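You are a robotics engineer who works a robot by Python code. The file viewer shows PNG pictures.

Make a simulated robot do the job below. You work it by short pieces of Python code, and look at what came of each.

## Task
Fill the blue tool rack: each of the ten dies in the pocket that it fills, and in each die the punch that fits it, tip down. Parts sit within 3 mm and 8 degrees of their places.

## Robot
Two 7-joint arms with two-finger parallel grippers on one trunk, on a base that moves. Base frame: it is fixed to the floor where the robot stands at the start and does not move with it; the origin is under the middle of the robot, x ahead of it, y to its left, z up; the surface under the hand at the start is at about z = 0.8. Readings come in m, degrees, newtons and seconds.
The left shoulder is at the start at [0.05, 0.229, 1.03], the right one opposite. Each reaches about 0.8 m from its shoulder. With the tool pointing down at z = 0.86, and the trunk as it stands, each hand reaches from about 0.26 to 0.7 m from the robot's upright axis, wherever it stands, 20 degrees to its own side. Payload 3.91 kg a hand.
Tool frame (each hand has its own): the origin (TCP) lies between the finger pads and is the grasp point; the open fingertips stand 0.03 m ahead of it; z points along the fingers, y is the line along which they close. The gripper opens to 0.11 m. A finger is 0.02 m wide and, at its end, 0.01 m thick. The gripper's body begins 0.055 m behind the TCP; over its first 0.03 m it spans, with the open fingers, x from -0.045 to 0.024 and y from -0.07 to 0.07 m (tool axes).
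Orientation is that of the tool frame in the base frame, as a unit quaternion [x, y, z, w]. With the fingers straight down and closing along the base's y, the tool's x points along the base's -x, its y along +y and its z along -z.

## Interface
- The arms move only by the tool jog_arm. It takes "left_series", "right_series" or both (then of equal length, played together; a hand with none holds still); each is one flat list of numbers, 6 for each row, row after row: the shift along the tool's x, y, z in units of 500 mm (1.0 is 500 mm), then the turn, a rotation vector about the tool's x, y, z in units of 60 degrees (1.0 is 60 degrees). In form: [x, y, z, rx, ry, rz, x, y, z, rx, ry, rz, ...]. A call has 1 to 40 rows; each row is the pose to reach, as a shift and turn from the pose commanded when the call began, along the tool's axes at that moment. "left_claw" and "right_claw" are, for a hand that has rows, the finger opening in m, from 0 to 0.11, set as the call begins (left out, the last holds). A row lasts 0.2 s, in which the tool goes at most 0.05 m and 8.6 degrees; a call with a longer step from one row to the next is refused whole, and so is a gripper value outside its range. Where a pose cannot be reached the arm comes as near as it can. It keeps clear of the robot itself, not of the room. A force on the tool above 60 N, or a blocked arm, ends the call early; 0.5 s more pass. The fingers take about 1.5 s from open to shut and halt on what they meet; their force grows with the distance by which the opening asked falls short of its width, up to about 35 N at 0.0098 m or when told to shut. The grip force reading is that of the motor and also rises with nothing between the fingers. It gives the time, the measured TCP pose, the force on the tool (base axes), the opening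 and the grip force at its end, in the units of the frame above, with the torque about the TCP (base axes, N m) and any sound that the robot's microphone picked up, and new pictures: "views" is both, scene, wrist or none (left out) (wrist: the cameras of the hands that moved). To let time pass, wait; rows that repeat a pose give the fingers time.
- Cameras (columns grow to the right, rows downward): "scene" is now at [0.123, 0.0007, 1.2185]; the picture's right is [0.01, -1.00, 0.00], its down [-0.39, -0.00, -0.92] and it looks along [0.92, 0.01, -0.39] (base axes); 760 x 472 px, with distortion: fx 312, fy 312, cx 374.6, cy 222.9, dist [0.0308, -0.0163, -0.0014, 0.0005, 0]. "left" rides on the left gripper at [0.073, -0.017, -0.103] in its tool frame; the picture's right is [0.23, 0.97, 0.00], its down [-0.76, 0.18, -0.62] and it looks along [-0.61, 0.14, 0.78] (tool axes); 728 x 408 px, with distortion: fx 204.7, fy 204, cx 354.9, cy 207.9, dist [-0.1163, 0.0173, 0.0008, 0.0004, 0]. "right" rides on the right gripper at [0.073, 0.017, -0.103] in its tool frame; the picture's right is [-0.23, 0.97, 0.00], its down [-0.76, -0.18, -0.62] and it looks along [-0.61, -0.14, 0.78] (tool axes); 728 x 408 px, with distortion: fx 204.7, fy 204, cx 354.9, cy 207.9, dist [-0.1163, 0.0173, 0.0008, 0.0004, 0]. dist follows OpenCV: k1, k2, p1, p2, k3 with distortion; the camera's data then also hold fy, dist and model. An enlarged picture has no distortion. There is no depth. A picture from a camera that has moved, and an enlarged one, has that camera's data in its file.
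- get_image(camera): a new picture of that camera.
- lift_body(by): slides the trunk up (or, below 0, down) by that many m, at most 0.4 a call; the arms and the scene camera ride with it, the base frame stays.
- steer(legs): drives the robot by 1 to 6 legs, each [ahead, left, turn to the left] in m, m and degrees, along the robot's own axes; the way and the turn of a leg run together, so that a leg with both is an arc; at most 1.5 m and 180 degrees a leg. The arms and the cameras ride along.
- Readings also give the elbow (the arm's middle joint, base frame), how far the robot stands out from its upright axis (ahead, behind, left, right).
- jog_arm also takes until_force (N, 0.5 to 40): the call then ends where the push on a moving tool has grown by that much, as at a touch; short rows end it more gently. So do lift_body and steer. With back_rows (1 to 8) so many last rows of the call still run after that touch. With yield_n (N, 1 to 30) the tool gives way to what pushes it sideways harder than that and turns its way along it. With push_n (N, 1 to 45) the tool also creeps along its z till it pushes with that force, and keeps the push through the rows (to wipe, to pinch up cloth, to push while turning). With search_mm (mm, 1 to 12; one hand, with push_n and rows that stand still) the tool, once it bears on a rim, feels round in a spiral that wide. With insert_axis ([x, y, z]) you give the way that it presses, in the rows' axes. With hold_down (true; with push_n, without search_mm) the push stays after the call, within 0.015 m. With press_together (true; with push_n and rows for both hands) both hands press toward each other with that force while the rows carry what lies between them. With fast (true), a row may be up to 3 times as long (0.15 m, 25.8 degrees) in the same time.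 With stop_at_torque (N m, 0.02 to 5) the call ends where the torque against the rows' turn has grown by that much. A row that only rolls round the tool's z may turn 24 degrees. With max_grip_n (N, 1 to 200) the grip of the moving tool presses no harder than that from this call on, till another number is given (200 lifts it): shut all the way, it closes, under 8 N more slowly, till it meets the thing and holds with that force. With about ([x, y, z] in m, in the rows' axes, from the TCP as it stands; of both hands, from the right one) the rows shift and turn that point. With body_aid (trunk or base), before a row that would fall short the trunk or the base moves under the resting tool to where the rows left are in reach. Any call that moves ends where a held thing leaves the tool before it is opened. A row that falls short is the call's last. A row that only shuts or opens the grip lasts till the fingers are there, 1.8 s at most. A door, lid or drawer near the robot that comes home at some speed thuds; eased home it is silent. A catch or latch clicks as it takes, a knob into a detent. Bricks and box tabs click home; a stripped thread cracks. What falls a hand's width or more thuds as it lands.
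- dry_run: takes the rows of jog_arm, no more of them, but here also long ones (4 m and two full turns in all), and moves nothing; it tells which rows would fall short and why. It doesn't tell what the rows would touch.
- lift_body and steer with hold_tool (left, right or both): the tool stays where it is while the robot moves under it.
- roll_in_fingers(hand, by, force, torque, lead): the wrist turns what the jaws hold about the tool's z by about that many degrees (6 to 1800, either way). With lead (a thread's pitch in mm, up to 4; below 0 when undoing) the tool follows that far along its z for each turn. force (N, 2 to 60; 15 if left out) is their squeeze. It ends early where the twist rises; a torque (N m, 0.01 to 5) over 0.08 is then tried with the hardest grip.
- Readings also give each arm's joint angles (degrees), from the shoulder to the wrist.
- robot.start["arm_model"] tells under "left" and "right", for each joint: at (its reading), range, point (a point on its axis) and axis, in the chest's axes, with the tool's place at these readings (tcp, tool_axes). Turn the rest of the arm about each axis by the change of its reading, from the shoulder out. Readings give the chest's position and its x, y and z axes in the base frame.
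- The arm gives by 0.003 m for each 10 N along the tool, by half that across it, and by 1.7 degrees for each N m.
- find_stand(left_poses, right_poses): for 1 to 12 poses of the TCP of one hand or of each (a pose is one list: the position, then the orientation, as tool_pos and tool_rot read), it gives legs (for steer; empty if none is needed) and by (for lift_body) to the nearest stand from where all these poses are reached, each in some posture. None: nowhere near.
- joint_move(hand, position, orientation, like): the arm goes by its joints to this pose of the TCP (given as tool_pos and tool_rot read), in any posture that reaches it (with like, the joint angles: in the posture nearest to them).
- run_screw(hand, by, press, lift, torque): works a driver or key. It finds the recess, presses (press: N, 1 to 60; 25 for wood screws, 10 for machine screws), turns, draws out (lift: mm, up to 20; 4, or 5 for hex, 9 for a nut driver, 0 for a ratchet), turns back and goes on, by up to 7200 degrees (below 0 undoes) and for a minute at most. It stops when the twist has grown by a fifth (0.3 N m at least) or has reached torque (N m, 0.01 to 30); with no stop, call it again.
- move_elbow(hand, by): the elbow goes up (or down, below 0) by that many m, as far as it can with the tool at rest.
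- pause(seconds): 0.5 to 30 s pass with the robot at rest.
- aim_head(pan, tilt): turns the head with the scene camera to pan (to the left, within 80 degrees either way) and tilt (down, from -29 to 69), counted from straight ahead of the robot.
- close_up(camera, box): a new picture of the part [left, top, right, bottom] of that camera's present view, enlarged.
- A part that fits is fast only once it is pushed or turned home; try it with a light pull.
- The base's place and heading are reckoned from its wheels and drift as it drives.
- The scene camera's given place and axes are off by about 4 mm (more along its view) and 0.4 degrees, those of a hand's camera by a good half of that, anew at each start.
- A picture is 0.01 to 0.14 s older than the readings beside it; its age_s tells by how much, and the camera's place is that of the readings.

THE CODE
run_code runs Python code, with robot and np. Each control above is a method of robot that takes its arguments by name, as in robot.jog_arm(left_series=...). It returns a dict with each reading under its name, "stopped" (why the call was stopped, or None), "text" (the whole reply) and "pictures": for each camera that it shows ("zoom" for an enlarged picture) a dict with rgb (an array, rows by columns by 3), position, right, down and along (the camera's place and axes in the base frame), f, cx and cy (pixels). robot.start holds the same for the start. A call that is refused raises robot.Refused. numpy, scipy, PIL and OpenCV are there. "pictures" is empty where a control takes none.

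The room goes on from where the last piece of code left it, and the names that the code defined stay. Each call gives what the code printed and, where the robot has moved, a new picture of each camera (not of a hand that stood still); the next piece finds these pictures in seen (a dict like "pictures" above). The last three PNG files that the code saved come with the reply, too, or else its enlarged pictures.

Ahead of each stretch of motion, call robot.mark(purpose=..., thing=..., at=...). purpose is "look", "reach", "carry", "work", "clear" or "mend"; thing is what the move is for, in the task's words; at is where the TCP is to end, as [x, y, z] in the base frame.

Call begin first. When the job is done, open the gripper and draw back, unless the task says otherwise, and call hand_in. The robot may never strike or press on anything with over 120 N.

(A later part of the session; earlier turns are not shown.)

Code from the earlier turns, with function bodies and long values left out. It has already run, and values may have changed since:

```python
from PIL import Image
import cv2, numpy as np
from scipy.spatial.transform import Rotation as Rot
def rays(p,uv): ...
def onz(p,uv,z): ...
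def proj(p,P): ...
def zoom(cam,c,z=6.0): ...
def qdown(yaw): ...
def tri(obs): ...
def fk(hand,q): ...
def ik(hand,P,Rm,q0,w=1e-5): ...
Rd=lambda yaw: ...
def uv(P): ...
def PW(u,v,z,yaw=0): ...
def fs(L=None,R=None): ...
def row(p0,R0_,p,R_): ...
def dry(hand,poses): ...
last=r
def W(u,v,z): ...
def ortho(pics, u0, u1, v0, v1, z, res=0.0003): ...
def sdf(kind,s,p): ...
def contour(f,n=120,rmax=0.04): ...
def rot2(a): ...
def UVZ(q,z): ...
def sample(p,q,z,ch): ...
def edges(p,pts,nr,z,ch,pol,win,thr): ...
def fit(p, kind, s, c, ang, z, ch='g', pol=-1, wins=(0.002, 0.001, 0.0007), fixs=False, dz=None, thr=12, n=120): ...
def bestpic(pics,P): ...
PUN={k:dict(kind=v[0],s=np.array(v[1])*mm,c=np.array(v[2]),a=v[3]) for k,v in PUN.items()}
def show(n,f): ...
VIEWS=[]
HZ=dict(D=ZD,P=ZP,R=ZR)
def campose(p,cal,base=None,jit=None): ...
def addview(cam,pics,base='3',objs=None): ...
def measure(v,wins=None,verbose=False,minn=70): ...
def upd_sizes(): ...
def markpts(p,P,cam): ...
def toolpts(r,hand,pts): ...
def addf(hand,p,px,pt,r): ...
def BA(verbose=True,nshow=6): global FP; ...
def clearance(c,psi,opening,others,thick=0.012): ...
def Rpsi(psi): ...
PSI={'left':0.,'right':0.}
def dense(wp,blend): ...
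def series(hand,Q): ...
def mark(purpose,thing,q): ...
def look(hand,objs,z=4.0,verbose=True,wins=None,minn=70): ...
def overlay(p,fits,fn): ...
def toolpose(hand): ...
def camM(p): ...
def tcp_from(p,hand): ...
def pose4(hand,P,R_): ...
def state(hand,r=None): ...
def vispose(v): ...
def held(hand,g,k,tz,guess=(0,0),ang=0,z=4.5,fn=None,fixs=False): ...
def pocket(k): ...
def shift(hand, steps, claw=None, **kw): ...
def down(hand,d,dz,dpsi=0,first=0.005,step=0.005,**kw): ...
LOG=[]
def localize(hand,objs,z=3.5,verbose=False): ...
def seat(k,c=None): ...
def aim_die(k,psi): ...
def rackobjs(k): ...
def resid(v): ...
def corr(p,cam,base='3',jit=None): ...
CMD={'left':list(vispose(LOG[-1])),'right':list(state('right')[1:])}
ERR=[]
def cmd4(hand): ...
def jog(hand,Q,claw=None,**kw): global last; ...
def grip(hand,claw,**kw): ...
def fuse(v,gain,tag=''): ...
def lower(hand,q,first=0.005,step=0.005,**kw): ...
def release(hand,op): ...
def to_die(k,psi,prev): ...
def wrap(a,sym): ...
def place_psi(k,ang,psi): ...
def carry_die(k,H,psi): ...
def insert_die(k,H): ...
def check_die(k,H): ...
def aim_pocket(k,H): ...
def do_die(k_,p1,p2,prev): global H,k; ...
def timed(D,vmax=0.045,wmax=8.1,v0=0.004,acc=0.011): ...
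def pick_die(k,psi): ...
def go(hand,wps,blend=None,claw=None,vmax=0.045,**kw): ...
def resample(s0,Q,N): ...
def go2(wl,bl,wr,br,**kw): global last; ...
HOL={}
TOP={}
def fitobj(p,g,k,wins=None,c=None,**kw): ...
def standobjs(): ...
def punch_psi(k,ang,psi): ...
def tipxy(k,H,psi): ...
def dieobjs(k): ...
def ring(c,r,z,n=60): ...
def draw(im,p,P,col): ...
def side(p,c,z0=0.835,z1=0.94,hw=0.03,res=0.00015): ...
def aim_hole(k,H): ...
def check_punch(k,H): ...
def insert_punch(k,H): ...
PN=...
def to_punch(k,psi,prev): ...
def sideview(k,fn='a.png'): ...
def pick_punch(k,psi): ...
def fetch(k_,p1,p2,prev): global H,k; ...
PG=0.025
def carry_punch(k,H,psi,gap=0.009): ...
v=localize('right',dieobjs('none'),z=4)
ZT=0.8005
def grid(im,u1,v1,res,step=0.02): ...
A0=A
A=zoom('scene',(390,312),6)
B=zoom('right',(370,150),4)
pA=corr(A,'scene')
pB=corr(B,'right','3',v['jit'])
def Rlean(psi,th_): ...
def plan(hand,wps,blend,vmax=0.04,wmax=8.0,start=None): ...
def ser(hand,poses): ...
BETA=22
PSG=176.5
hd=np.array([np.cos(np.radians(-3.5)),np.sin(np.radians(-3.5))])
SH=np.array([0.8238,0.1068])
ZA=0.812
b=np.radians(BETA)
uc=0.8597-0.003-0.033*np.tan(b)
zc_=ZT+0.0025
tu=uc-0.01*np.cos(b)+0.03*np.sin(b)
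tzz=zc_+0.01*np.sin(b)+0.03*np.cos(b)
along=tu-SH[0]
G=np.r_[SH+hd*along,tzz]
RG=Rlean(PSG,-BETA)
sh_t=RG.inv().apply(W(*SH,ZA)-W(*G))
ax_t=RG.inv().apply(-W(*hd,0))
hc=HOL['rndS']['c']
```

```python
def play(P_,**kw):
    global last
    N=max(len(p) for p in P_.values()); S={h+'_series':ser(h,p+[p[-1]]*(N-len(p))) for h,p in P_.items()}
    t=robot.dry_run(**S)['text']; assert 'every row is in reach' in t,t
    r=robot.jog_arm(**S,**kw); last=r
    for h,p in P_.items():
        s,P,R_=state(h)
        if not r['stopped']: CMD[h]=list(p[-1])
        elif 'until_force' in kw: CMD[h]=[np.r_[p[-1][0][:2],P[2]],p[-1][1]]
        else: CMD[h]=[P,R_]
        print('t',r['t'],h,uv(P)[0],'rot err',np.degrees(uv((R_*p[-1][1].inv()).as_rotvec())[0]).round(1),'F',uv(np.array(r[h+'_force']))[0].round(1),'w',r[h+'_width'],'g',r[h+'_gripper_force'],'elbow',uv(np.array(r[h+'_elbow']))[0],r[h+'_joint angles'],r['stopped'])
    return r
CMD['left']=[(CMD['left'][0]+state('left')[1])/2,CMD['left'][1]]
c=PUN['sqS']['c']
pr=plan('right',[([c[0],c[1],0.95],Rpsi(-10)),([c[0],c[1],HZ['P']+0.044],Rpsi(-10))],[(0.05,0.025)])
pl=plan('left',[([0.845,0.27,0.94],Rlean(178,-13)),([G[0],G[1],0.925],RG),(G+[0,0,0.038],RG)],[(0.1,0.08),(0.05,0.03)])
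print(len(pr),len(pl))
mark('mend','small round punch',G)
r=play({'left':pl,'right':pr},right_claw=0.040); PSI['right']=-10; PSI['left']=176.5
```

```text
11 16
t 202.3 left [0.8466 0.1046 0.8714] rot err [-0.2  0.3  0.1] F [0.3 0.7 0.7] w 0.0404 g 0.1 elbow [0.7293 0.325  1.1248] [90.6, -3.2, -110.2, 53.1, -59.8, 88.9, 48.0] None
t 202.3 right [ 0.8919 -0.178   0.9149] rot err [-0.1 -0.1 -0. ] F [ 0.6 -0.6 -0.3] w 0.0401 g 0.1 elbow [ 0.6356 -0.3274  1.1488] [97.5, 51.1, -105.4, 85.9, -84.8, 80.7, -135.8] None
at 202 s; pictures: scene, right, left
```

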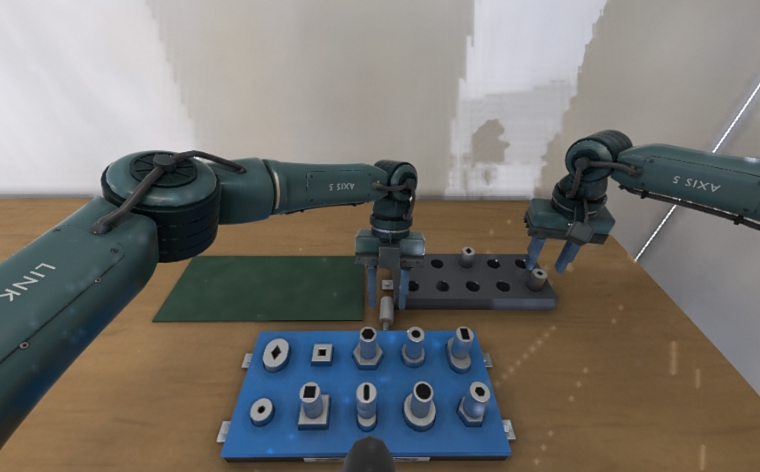

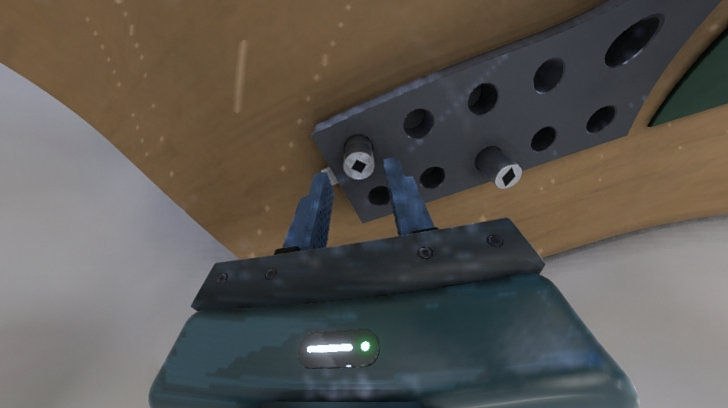

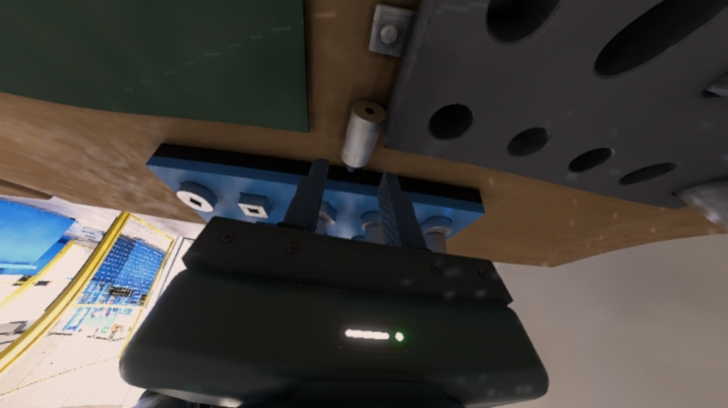

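```python
v=localize('left',[(g,n) for g in 'HS' for n in ('oblW','sqS')],z=5,verbose=True)
C=zoom('left',(365,135),3.2)
def cyl(im,p,sh,ax,col=(0,255,0)):
    ax=np.array(ax)/np.linalg.norm(ax); e1=np.cross(ax,[0.3,0.5,0.8]); e1/=np.linalg.norm(e1); e2=np.cross(ax,e1); a=np.linspace(0,2*np.pi,50)[:,None]
    for L_,r_ in ((-0.048,0.0118),(-0.048,0.0035),(0,0.0123),(0.018,0.0035)): draw(im,p,sh+ax*L_+r_*(np.cos(a)*e1+np.sin(a)*e2),col)
ims=[]
for j in (None,v['jit']):
    p=corr(C,'left','3',j); im=np.clip(C['rgb']*1.5,0,255).astype(np.uint8); cyl(im,p,W(*SH,ZA),-W(*hd,0))
    draw(im,p,np.array([W(0.92,0.0905,0.833),W(0.8597,0.0895,0.833),W(0.8605,0.04,0.833)]),(255,255,0)); draw(im,p,np.array([W(0.92,0.0905,ZT),W(0.8597,0.0895,ZT),W(0.8597,0.0895,0.833)]),(255,255,0))
    draw(im,p,np.array([W(0.88,0.15,0.8035),W(0.8325,0.1492,0.8035),W(0.832,0.18,0.8035)]),(255,0,0)); ims.append(im)
Image.fromarray(np.vstack(ims)).save('a.png'); print(uv(vispose(v)[0]),uv(CMD['left'][0]))
```

```text
H oblW [-1.4 -1.6] -1.8 [0.9 2. ] 98 BAD
H sqS [-1.1 -0.9] -0.2 [1.7] 111 
S oblW [ 2.1 -3.3] -0.4 [-0.8 -1. ] 114 
S sqS [ 1.6 -2. ] 0.1 [-0.6] 117 
 loc left 3 rms 1.36 jit [ 0.5  0.5 -0. ] [ 0.08 -0.07 -0.1 ]
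[[0.8472 0.1055 0.8713]] [[0.8453 0.1055 0.8726]]
at 202 s; pictures: a.png
```

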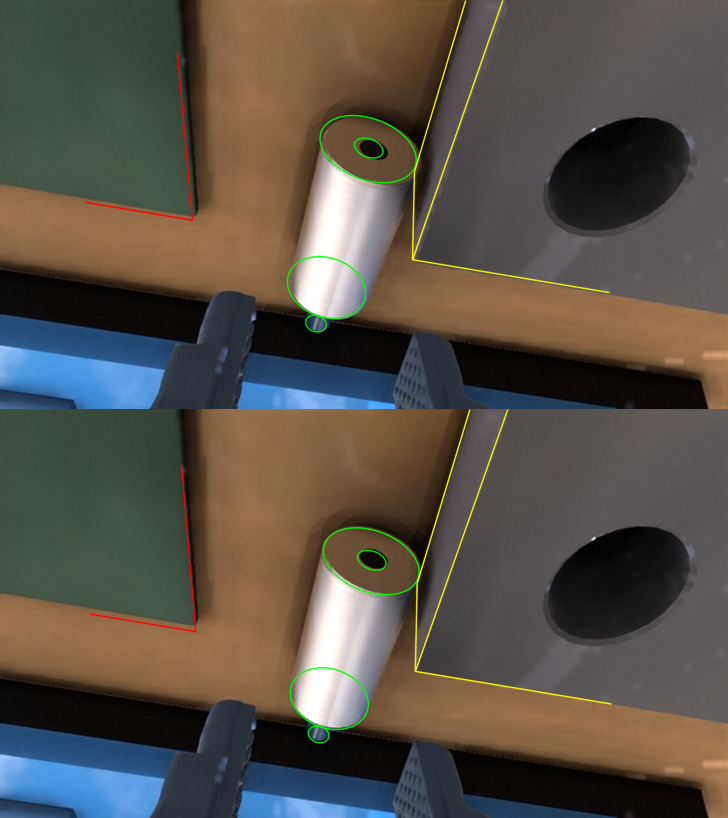

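```python
fuse(v,0.6,'over lying punch'); z0=CMD['left'][0][2]
r=play({'left':[(W(G[0],G[1],z),RG) for z in np.linspace(z0-0.005,G[2],8)]},until_force=6)
assert not r['stopped']
C=zoom('left',(360,155),3.2); p=corr(C,'left','3',v['jit']); im=np.clip(C['rgb']*1.5,0,255).astype(np.uint8); cyl(im,p,W(*SH,ZA),-W(*hd,0))
Pg,Rg=state('left')[1:]
r=grip('left',0.0); print(r['left_force'],r['left_torque'])
C2=zoom('left',(360,155),3.2); p=corr(C2,'left','3',v['jit']); im2=np.clip(C2['rgb']*1.5,0,255).astype(np.uint8); cyl(im2,p,W(*SH,ZA),-W(*hd,0))
Image.fromarray(np.vstack([im,im2])).save('a.png'); Image.fromarray(zoom('scene',(390,312),6)['rgb']).save('b.png')
```

```text
err over lying punch [ 1.9 -0.  -1.3] [-0.07  0.28  0.01]
t 204.4 left [0.8439 0.1062 0.8347] rot err [-0.1  0.4  0. ] F [ 0.  -0.6 -0.4] w 0.0404 g 0.1 elbow [0.7308 0.3209 1.1023] [86.7, -4.0, -111.7, 51.1, -61.7, 86.1, 46.6] None
t 205.2 left [0.8447 0.1073 0.8343] psi 176.6 tilt [-21.7   1.2] F [-1.6 -0.1  0.9] w 0.0241 g 35.1 stop:  []
[-1.5, 0.5, 0.9] [-0.02, -0.02, -0.03]
at 205 s; pictures: scene, left, a.png, b.png
```

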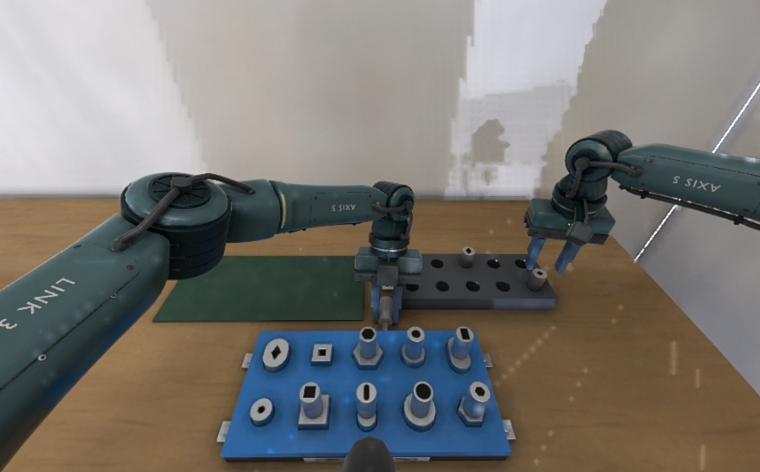

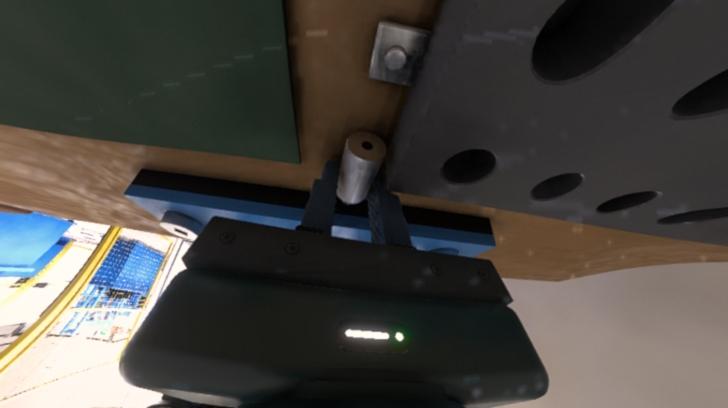

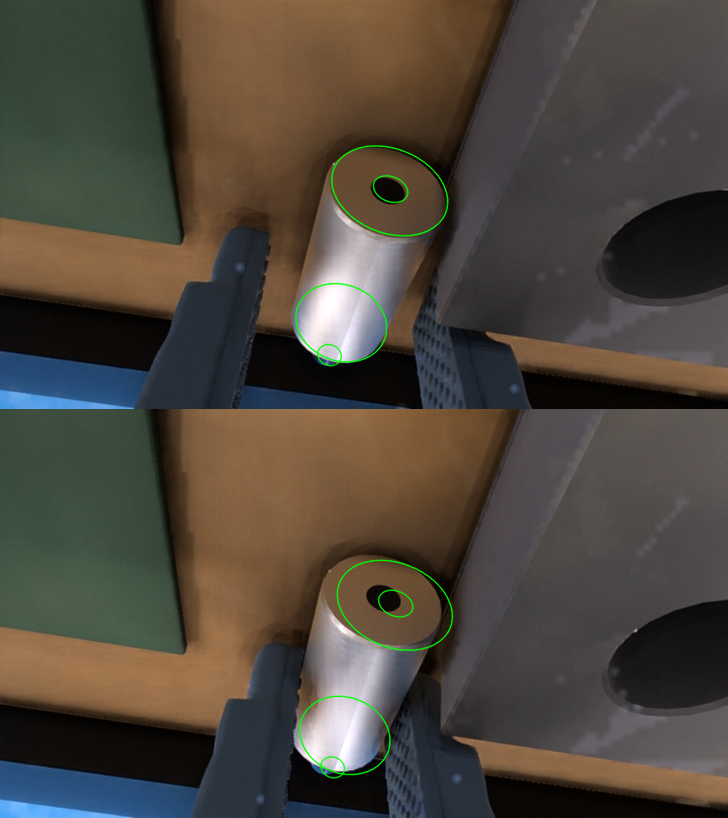

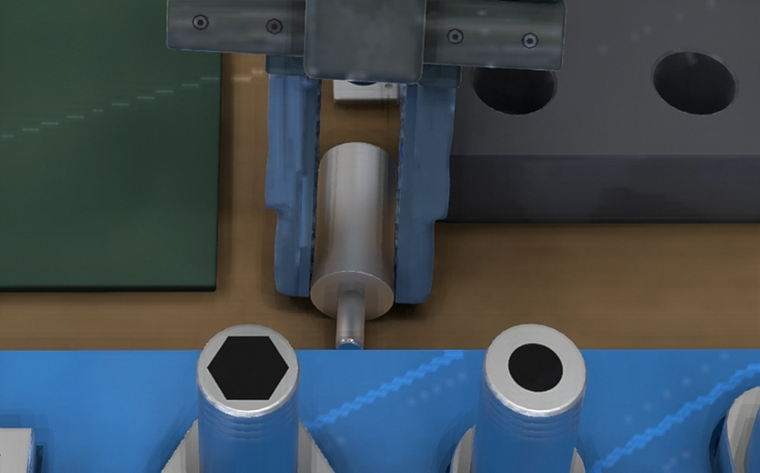

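```python
Pg2,Rg2=state('left')[1:]; Pv=Pg+v['jit'][:3]
sh_t=Rg.inv().apply(W(*SH,ZA)-Pv); print(sh_t); sh_t[1]=0; ax_t=Rg2.inv().apply(-W(*hd,0)); ax_t[1]=0; ax_t/=np.linalg.norm(ax_t); print(ax_t,np.degrees(np.arctan2(-ax_t[0],ax_t[2])))
LEAN=np.degrees(np.arctan2(-ax_t[0],ax_t[2])); RI=Rlean(80,LEAN); I=uv(W(*hc,HZ['S'])-RI.apply(sh_t))[0]; print(I)
Rm=Rot.from_rotvec(0.62*(RI*RG.inv()).as_rotvec())*RG
pl=plan('left',[([G[0],G[1],0.915],RG),([0.78,0.28,0.935],Rm),(I+[0,0,0.06],RI),(I+[0,0,0.030],RI)],[(0.03,0.04),(0.06,0.05),(0.03,0.02)],vmax=0.032)
O=np.array([d['c'] for d in TOP.values()])
for P,R_ in pl:
    pts=uv(P+R_.apply(sh_t+ax_t*np.array([-0.048,-0.02,0,0.018])[:,None])); print(uv(P)[0],'low',pts[:,2].min().round(3),'nearest',np.linalg.norm(pts[:,None,:2]-O[None],axis=2).min().round(3))
mark('carry','small round punch',I)
r=play({'left':pl}); PSI['left']=80
```

```text
[-0.0105  0.0011  0.0288]
[-0.9252  0.      0.3794] 67.70579028042211
[0.6706 0.2987 0.865 ]
[0.8453 0.1055 0.8443] low 0.821 nearest 0.066
[0.8453 0.1055 0.865 ] low 0.842 nearest 0.066
[0.8448 0.1068 0.8953] low 0.872 nearest 0.065
[0.8386 0.1235 0.9143] low 0.889 nearest 0.055
[0.8318 0.1417 0.9191] low 0.891 nearest 0.05
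[0.8249 0.1599 0.9212] low 0.89 nearest 0.052
[0.8181 0.1781 0.9233] low 0.89 nearest 0.06
[0.8113 0.1963 0.9254] low 0.89 nearest 0.072
[0.8045 0.2145 0.9275] low 0.89 nearest 0.086
[0.7975 0.2325 0.9295] low 0.89 nearest 0.097
[0.789  0.2486 0.9311] low 0.89 nearest 0.105
[0.7787 0.2623 0.932 ] low 0.89 nearest 0.108
[0.7664 0.2735 0.9324] low 0.89 nearest 0.104
[0.752 0.282 0.932] low 0.889 nearest 0.099
[0.7352 0.2876 0.9309] low 0.889 nearest 0.09
[0.7166 0.2908 0.9292] low 0.887 nearest 0.078
[0.698  0.294  0.9275] low 0.887 nearest 0.069
[0.6794 0.2972 0.9217] low 0.882 nearest 0.068
[0.6706 0.2987 0.9045] low 0.866 nearest 0.07
[0.6706 0.2987 0.895 ] low 0.856 nearest 0.07
t 209.7 left [0.6686 0.298  0.8973] rot err [-0.   0.2  0. ] F [ 0.3 -0.1 -2.2] w 0.0241 g 35.1 elbow [0.4901 0.6575 1.0837] [58.8, 77.8, -88.8, 120.2, -33.0, 49.8, -99.7] None
at 210 s; pictures: scene, left
```

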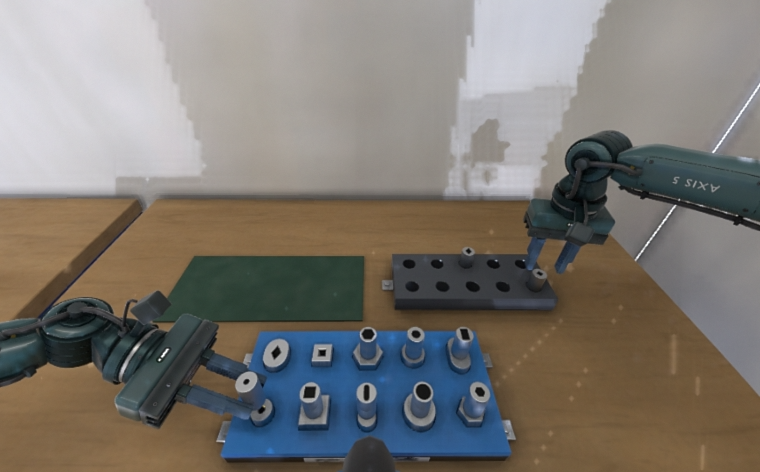

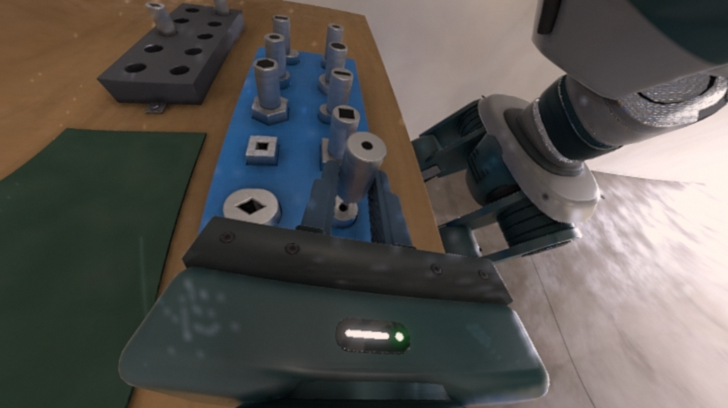

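```python
k='rndS'
v=localize('left',[(g,n) for g in 'HS' for n in ('oblW','sqS','rndS')]+[('T',n) for n in TOP],z=5); resid(v)
P,R_=vispose(v); sh=P+R_.apply(sh_t); ax=R_.apply(ax_t); print('model shoulder',uv(sh)[0],'axis',uv(ax)[0],'hole',hc)
C=zoom('left',(355,178),3.6); pC=corr(C,'left','3',v['jit']); A=zoom('scene',(256,400),6)
# place the scene camera on the seated heads and holes
SPs=[A]+[zoom('scene',c_) for c_ in ((300,355),(345,395),(440,350),(450,395))]
vs=addview('scene',SPs,objs=[('T',n) for n in TOP]+[('H','oblW'),('H','sqS')]); measure(vs); VIEWS.pop()
pA=corr(A,'scene'); print('scene offsets'); resid(vs)
top=uv(sh-0.048*ax)[0]
for z in (top[2]-0.001,top[2],top[2]+0.001):
    fa=fit(pA,'c',PUN[k]['s'],top[:2],0,z,pol=1); fb=fit(pC,'c',PUN[k]['s'],top[:2],0,z,pol=1); print(round(z,4),fa['c'],fa['s'],fa['n'],'|',fb['c'],fb['s'],fb['n'])
ims=[]
for p in (pC,pA):
    im=np.clip(p['rgb']*1.3,0,255).astype(np.uint8); cyl(im,p,sh,ax); draw(im,p,ring(hc,0.0043,HZ['H']),(255,0,255)); draw(im,p,ring(hc,0.0135,HZ['S']),(255,0,255)); ims.append(im)
Image.fromarray(ims[0][:,200:540]).resize((680,818),Image.LANCZOS).save('a.png'); Image.fromarray(ims[1][:,200:560]).resize((720,946),Image.LANCZOS).save('b.png')
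Image.fromarray(np.hstack([side(pC,hc,0.82,0.94,res=0.00015),side(pA,hc,0.82,0.94,res=0.00015)])).save('c.png')
```

```text
loc left 11 rms 0.7 jit [ 0.9  1.5 -0.3] [ 0.01 -0.03 -0.03]
   H oblW [ 0.1 -0.1] 120 [-0.1  0.1]
   H sqS [-0.  -0.1] 119 [-0.1]
   H rndS [-0.1 -0. ] 120 [-0.5]
   S sqS [-0.7  0.7] 90 [1.1]
   T rndL [-0.1  0.5] 117 [0.1]
   T hexS [0.1 0.4] 120 [0.1]
   T oblL [0.1 0.1] 120 [0.3 0. ]
   T rndM [0.3 0.1] 119 [0.1]
   T hexL [ 0.1 -0.2] 120 [0.1]
   T oblN [0.5 0.1] 120 [0.1 0.1]
   T sqL [-0.4  0.3] 120 [0.1]
model shoulder [0.6655 0.2772 0.8763] axis [-0.0027  0.0002 -1.    ] hole [0.6666 0.2763]
scene offsets
   T rndL [-0.   0.1] 120 [0.1]
   T hexS [ 0.1 -0.3] 120 [0.1]
   T oblL [ 0.2 -0.2] 120 [0.1 0.1]
   T rndM [0.4 0. ] 120 [0.1]
   T oblN [ 0.7 -0.1] 120 [0.  0.1]
   T sqL [-0.1  0.3] 120 [0.1]
   H oblW [0.4 0.1] 118 [0. 0.]
   H sqS [0.1 0.1] 115 [-0.1]
0.9233 [0.6658 0.2768] [0.0071] 120 | [0.6654 0.2768] [0.007] 120
0.9243 [0.6653 0.2765] [0.0071] 120 | [0.6658 0.2779] [0.007] 120
0.9253 [0.6648 0.2761] [0.007] 120 | [0.6662 0.2789] [0.0069] 120
at 210 s; pictures: a.png, b.png, c.png
```

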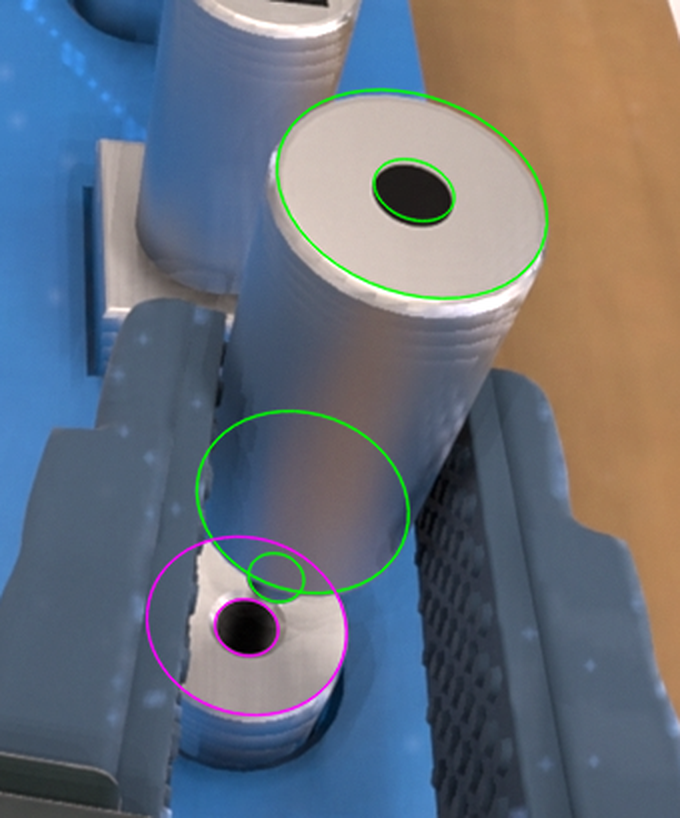

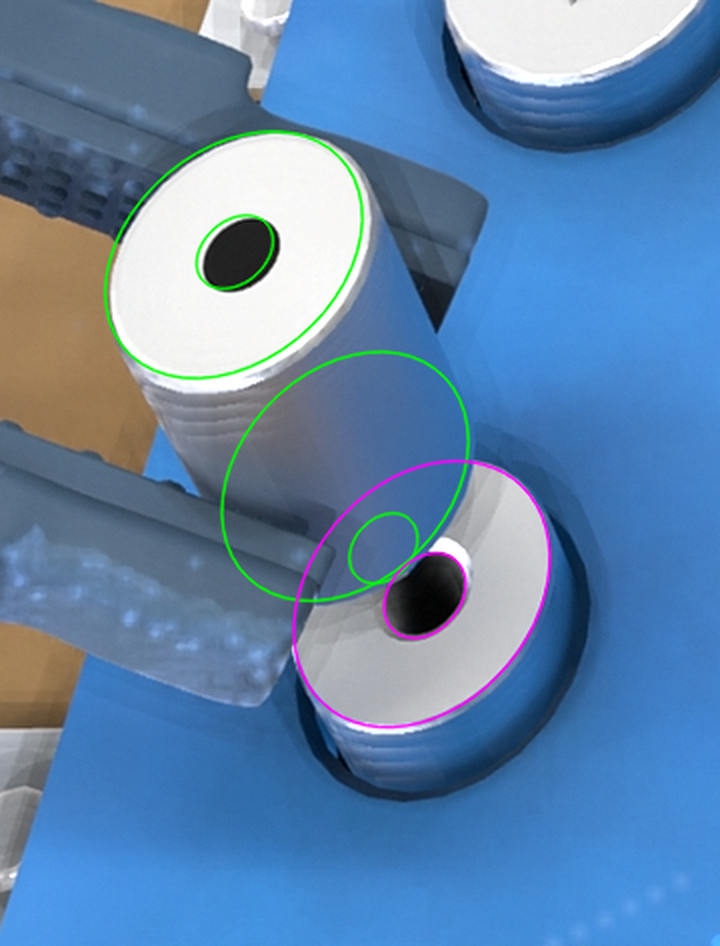

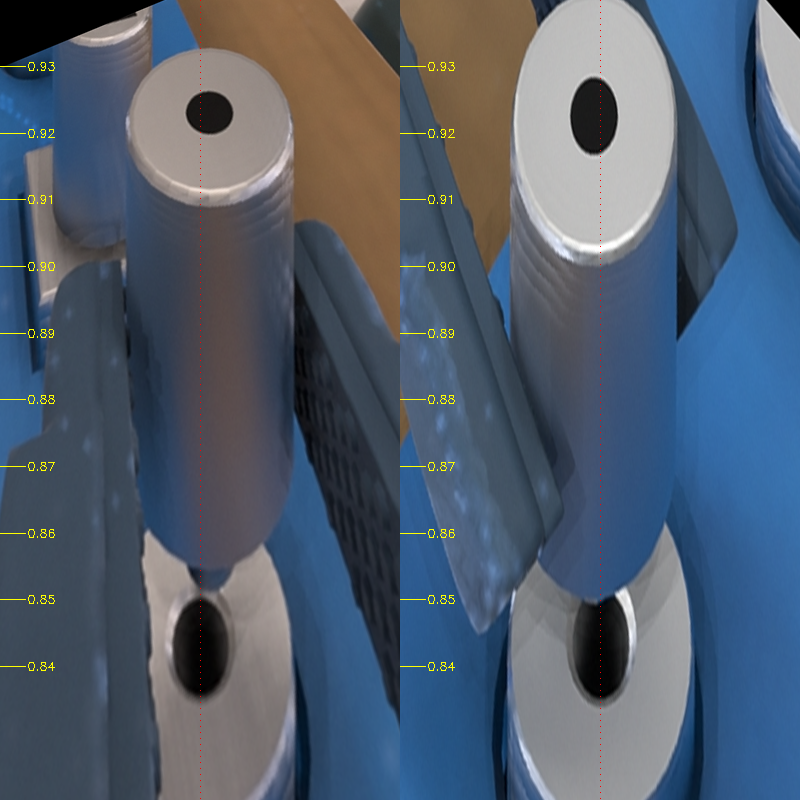

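```python
sh_t=R_.inv().apply(W(0.6654,0.2769,0.8755)-P); print(sh_t)
fuse(v,0.65,'over hole'); I=uv(W(*hc,HZ['S'])-RI.apply(sh_t))[0]; z0=CMD['left'][0][2]; print(I,z0)
r=play({'left':[(W(I[0],I[1],z),RI) for z in np.linspace(z0-0.005,I[2]-0.001,7)]},until_force=9)
v=localize('left',[(g,n) for g in 'HS' for n in ('oblW','sqS')]+[('T',n) for n in TOP],z=5)
P,R_=vispose(v); sh=P+R_.apply(sh_t); print('shoulder',uv(sh)[0],'die top',hc,HZ['S'])
A=zoom('scene',(258,405),6); C=zoom('left',(355,178),3.6); Image.fromarray(A['rgb']).save('a.png'); Image.fromarray(C['rgb']).save('b.png')
```

```text
[-0.0111 -0.      0.0294]
 err over hole [-1.1  0.9  1.9] [ 0.01  0.16 -0.01]
[0.6706 0.299  0.8658] 0.8962495297304623
t 211.4 left [0.6704 0.299  0.8663] rot err [-0.2  0.2  0.1] F [ 0.9 -0.3  1.9] w 0.0241 g 35.0 elbow [0.5069 0.6518 1.0754] [58.6, 75.0, -93.5, 116.5, -31.5, 48.2, -105.5] None
 loc left 8 rms 0.58 jit [ 0.6 -0.1 -0.3] [ 0.06 -0.03  0.06]
shoulder [0.6671 0.2762 0.8446] die top [0.6666 0.2763] 0.8443701177489242
at 211 s; pictures: scene, left, a.png, b.png
```

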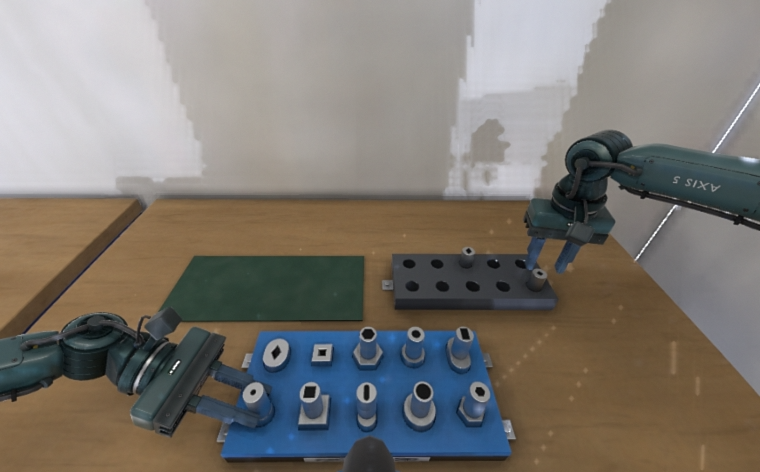

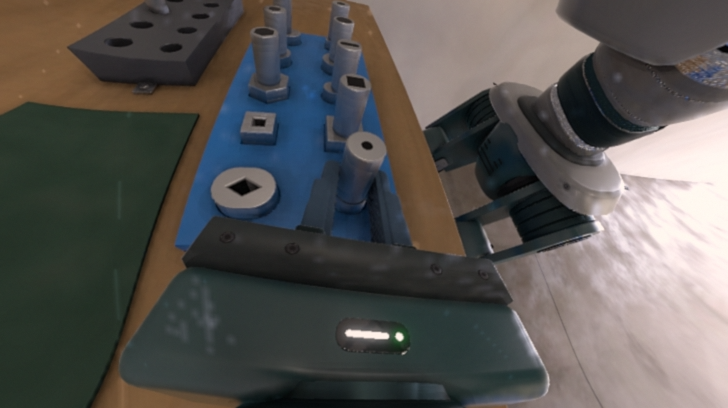

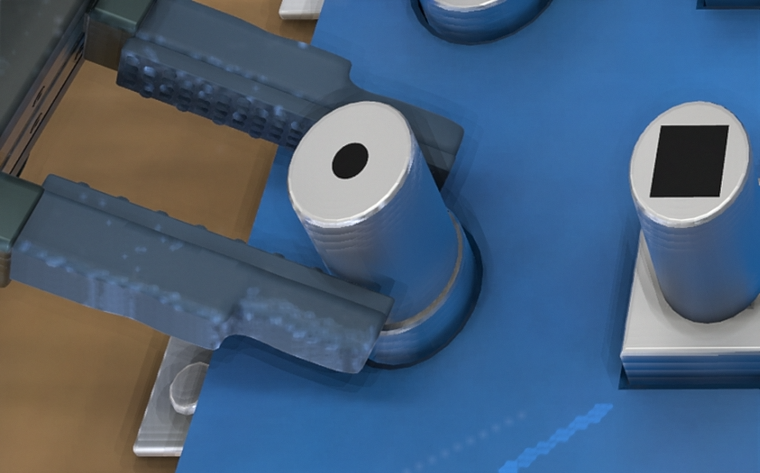

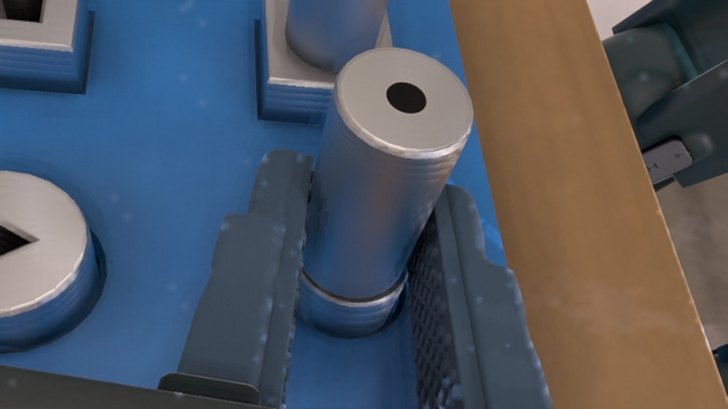

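```python
TOP['rndS']=dict(kind='c',s=PUN['rndS']['s'],c=np.array([0.6671,0.2762]),a=0)
mark('clear','small round punch',[0.70,0.48,0.94])
grip('left',0.042)
back=uv(CMD['left'][0]-0.07*RI.apply([0,0,1]))[0]
r=play({'left':plan('left',[(back,RI),([0.70,0.48,0.94],RI)],[(0.03,0.05)])})
k='sqS'; c=PUN[k]['c']; mark('reach',PN[k]+' punch',[c[0],c[1],HZ['P']+0.03-PG])
H=pick_punch(k,-10); carry_punch(k,H,-48); aim_hole(k,H); sideview(k); Image.fromarray(zoom('right',(358,160),5)['rgb']).save('b.png')
```

```text
t 212.8 left [0.6705 0.299  0.8663] psi 80.1 tilt [ -9.2 -52.3] F [0.2 0.1 0.6] w 0.0421 g 0.0 stop:  []
t 214.7 left [0.6987 0.48   0.9402] rot err [-0.3  0.2  0.1] F [-0.5  0.1  0.4] w 0.0421 g 0.0 elbow [0.4474 0.6683 1.1163] [62.6, 88.3, -83.4, 95.2, -24.5, 84.9, -110.1] None
 loc right 2 rms 0.19 jit [1.  0.6 0. ] [ 0.01 -0.1   0.01]
 err over punch [-0.1 -1.5  1.6] [-0.05 -0.19 -0.01]
 aim sqS n 120 moved [-0.  -0.1] -0.1 ds [0.04]
t 216.0 right [ 0.8919 -0.176   0.874 ] psi -10.0 tilt [ 0.1 -0.2] F [ 0.7 -0.3 -0.6] w 0.0401 g 0.1 stop:  []
t 216.7 right [ 0.8918 -0.1761  0.8739] psi -10.0 tilt [ 0.1 -0.2] F [-0.3 -0.4 -0.6] w 0.0241 g 35.1 stop:  []
 loc right 1 rms 0.23 jit [0.6 0.2 0.9] [ 0.02 -0.12 -0.01]
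 held sqS off [-0.2 -0.1  5.2] rel angle 48.9 ds [0.12] n 120
 tz 5.2 by size 4.4
 held sqS off [ 0.1 -0.1  4.8] rel angle 49.0 ds [0.09] n 120
 axis in tool [0.12 0.15]
 via [0.79 0.17] clear 0.046
t 220.5 right [0.7486 0.2082 0.9236] psi -48.1 tilt [-0.3 -0. ] F [ 0.8  1.1 -2. ] w 0.0241 g 35.4 stop:  []
 loc right 5 rms 0.74 jit [ 1.4 -0.6 -0.7] [-0.04 -0.13  0.04]
 held sqS off [ 0.  -0.1  4.8] rel angle 49.1 ds [0.1] n 120
 err over hole [ 3.   0.5 -1.2] [-0.03  0.11  0.17]
at 221 s; pictures: scene, right, left, c.png, a.png, b.png
```

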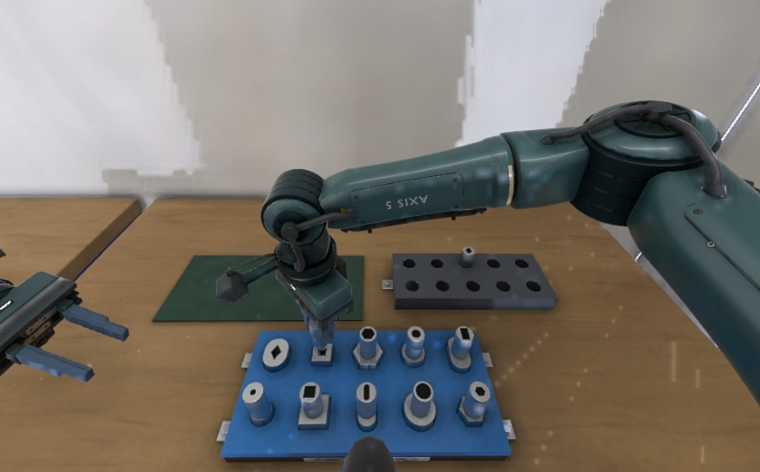

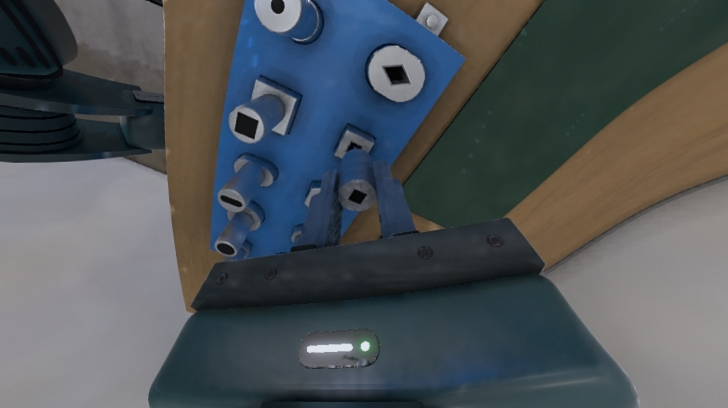

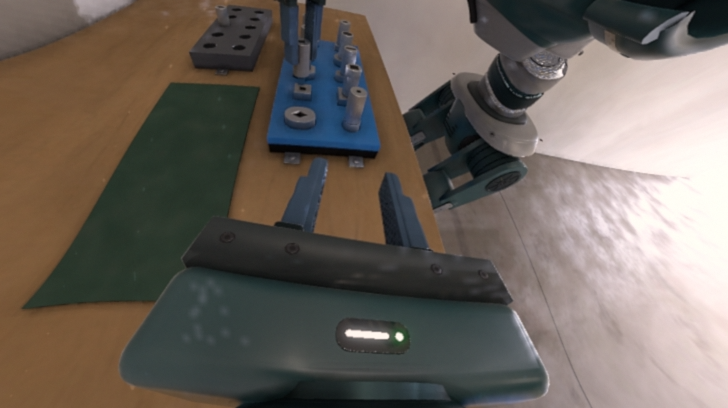

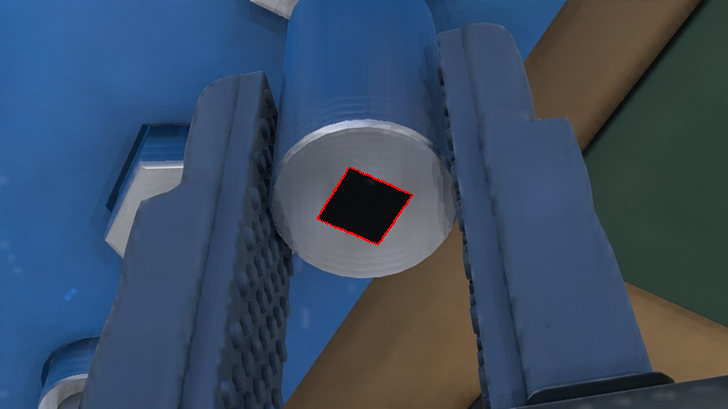

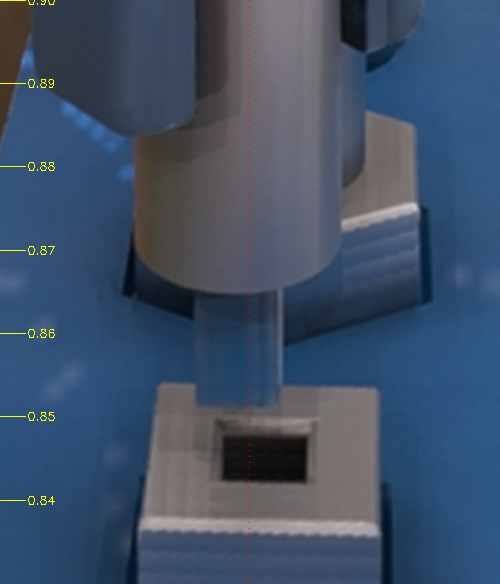

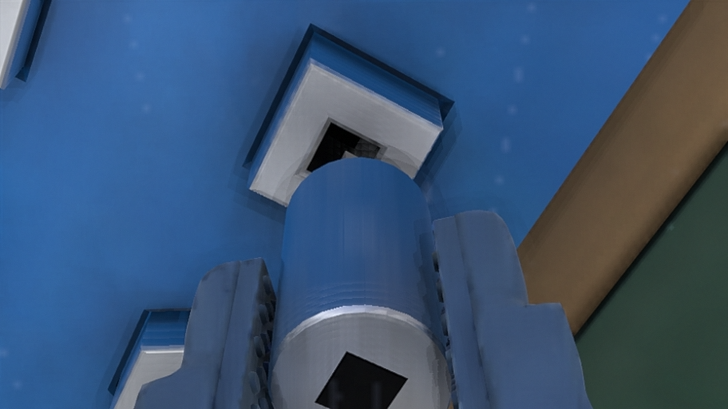

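```python
fuse(LOG[-1],0.25,'again')
psi=punch_psi(k,H['ang'],cmd4('right')[3]); t=tipxy(k,H,psi); z0=cmd4('right')[2]
jog('right',[[t[0],t[1],z0-0.004,psi]])
v=localize('right',dieobjs(k),z=4); fuse(v,0.6,'near hole'); sideview(k)
assert np.linalg.norm(ERR[-1][2][:2])<1.8
print(insert_punch(k,H))
```

```text
err again [ 1.2  0.2 -0.5] [-0.01  0.05  0.07]
t 221.1 right [0.7464 0.2074 0.9187] psi -48.1 tilt [-0.3 -0. ] F [ 0.  -0.3 -1.9] w 0.0241 g 35.1 stop:  []
 loc right 5 rms 0.76 jit [1.4 0.2 0.7] [-0.04 -0.12  0.05]
 err near hole [0.8 0.4 0.1] [-0.04  0.15  0.26]
t 222.4 right [0.7455 0.208  0.8966] psi -48.6 tilt [0.4 0. ] F [0.8 0.2 0.9] w 0.0241 g 34.6 stop:  []
 loc right 3 rms 0.86 jit [ 1.  -0.8  0.4] [-0.09 -0.05 -0.04]
 err seated [-0.7 -0.2  1.5] [-0.04 -0.47 -0.33]
 held sqS off [ 0.  -0.1  4.8] rel angle 49.0 ds [0.1] n 120
 punch top [0.7466 0.2071 0.8923] over seat -0.0 from hole [-0.6 -0.3] angle -0.4
True
at 222 s; pictures: scene, right, a.png, c.png
```

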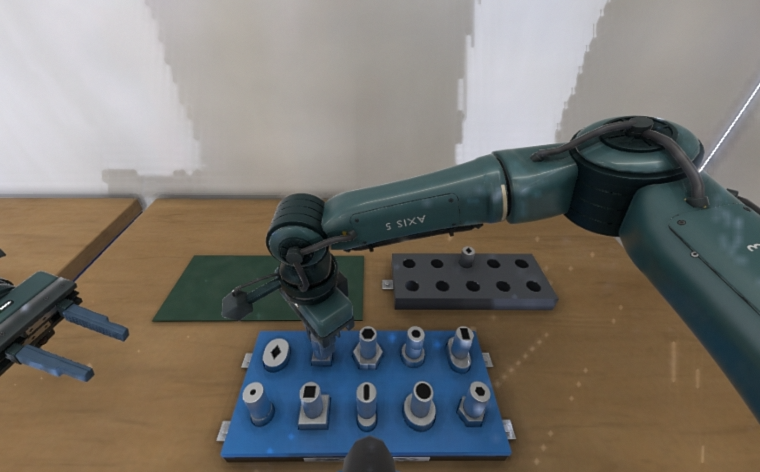

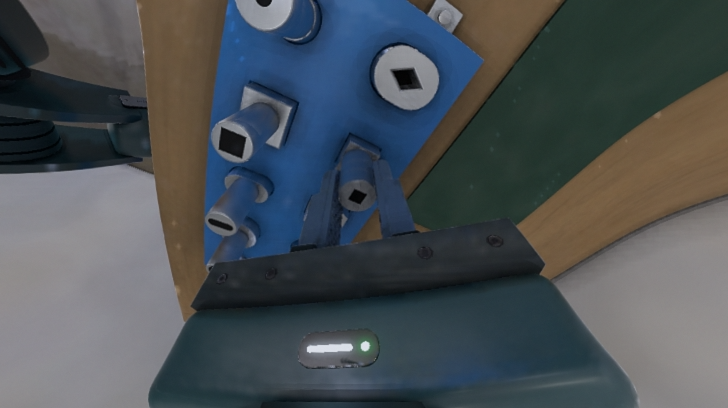

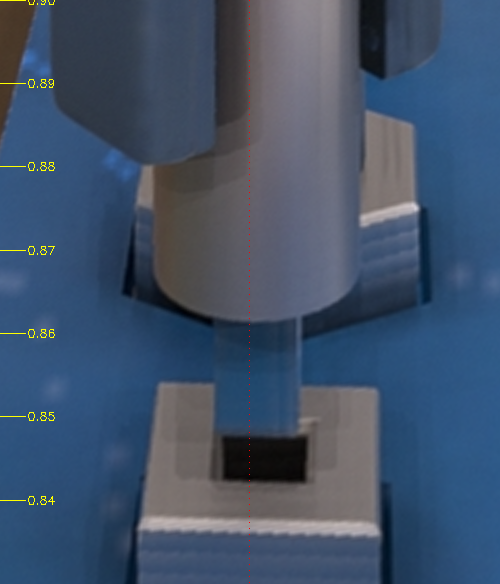

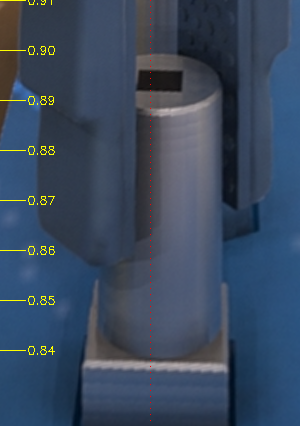

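```python
fetch('oblW',-35,-20,'sqS')
```

```text
t 223.0 right [0.745  0.2078 0.896 ] psi -48.7 tilt [ 0.1 -0. ] F [0.8 0.5 1.1] w 0.0405 g 0.1 stop:  []
t 226.1 right [ 0.9477 -0.0606  0.916 ] psi -35.2 tilt [ 0.  -0.2] F [ 0.3  0.8 -0.4] w 0.0405 g 0.0 stop:  []
 loc right 1 rms 0.18 jit [1.  0.1 0.3] [-0.04 -0.09  0.03]
 err over punch [-2.5 -1.3  3. ] [-0.17 -0.12 -0.17]
 aim oblW n 120 moved [-0.  0.] 0.2 ds [0.13 0.18]
t 227.2 right [ 0.9476 -0.0594  0.8718] psi -35.3 tilt [ 0.  -0.2] F [-0.6 -0.5  0.8] w 0.0405 g 0.1 stop:  []
t 228.0 right [ 0.9484 -0.0592  0.8745] psi -35.3 tilt [0.2 0.2] F [ 1.1 -0.1  1.6] w 0.0244 g 35.3 stop:  []
 held oblW off [-2.  -0.2  5.9] rel angle 20.9 ds [0.26 0.4 ] n 120
 tz 5.9 by size 4.1
 held oblW off [-1.3 -0.1  5. ] rel angle 20.9 ds [0.15 0.28] n 120
 axis in tool [ 0.09 -0.25]
 via [0.8  0.22] clear 0.047
t 231.6 right [0.7438 0.2781 0.923 ] psi -20.1 tilt [ 0.1 -0. ] F [ 0.8 -0.  -2.4] w 0.0244 g 35.0 stop:  []
 loc right 7 rms 0.56 jit [ 1.  -0.3  0.4] [-0.04 -0.08  0.07]
 held oblW off [-1.3 -0.1  5. ] rel angle 20.9 ds [0.16 0.24] n 120
 err over hole [-0.5 -0.3 -0.8] [-0.04 -0.19 -0.33]
at 232 s; pictures: scene, right, c.png, a.png, b.png
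```

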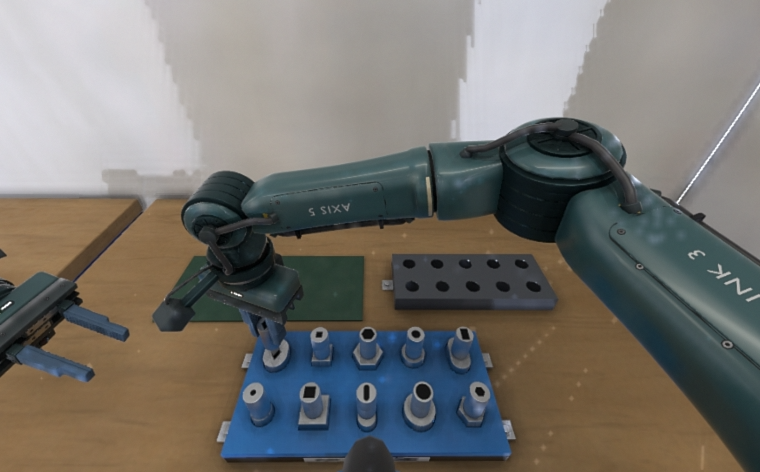

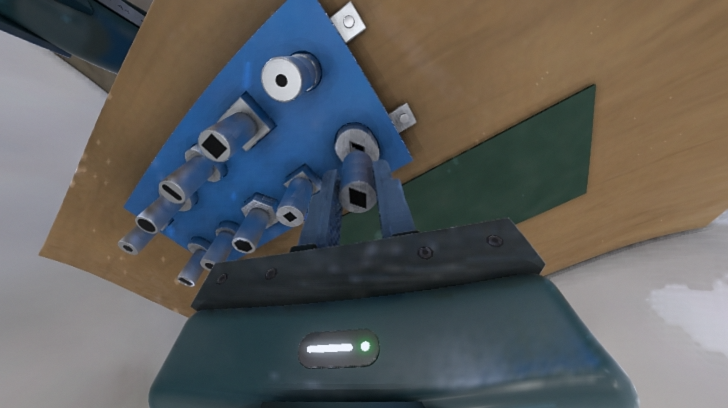

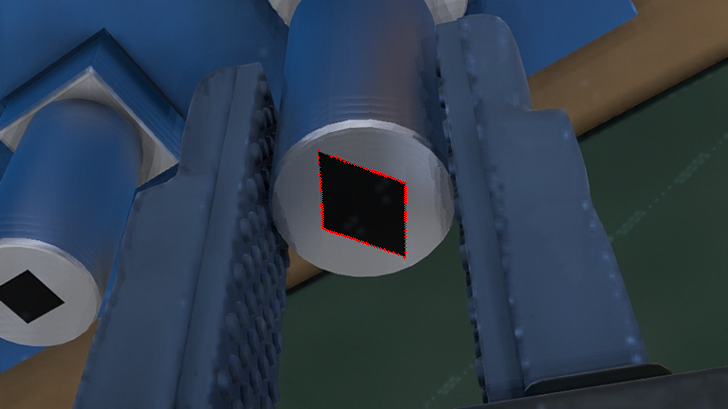

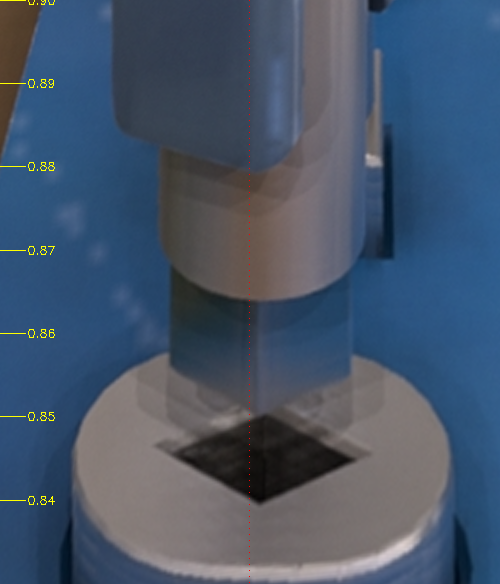

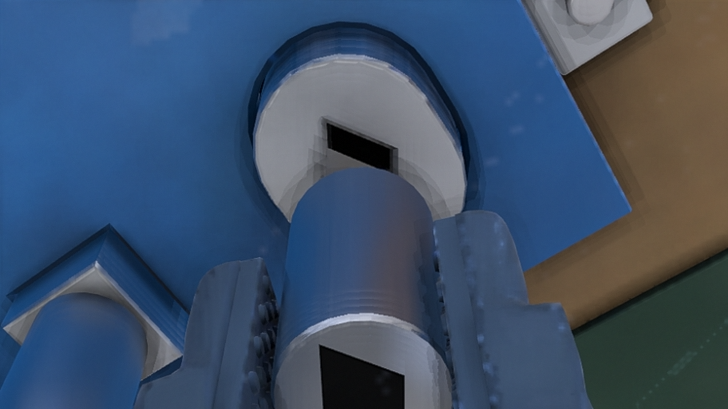

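```python
H['tz']=0.0044; H['off']=held('right','P',k,H['tz'],guess=H['off'][:2],ang=H['ang'],z=5)['off']
print(insert_punch(k,H))
```

```text
held oblW off [-0.9  0.   4.4] rel angle 20.9 ds [0.1  0.16] n 120
t 233.1 right [0.7442 0.278  0.8969] psi -19.5 tilt [-0.2  0.1] F [-2.7 -0.9  2.7] w 0.0244 g 35.2 stop:  []
 loc right 5 rms 0.62 jit [1.2 0.  0.2] [-0.07 -0.06 -0.  ]
 err seated [-0.3  0.1  1.9] [0.02 0.09 0.22]
 held oblW off [-1.   0.   4.4] rel angle 21.1 ds [0.08 0.05] n 120
 punch top [0.7465 0.2776 0.8928] over seat 0.4 from hole [-0.1 -0. ] angle 0.4
True
at 233 s; pictures: scene, right, c.png
```

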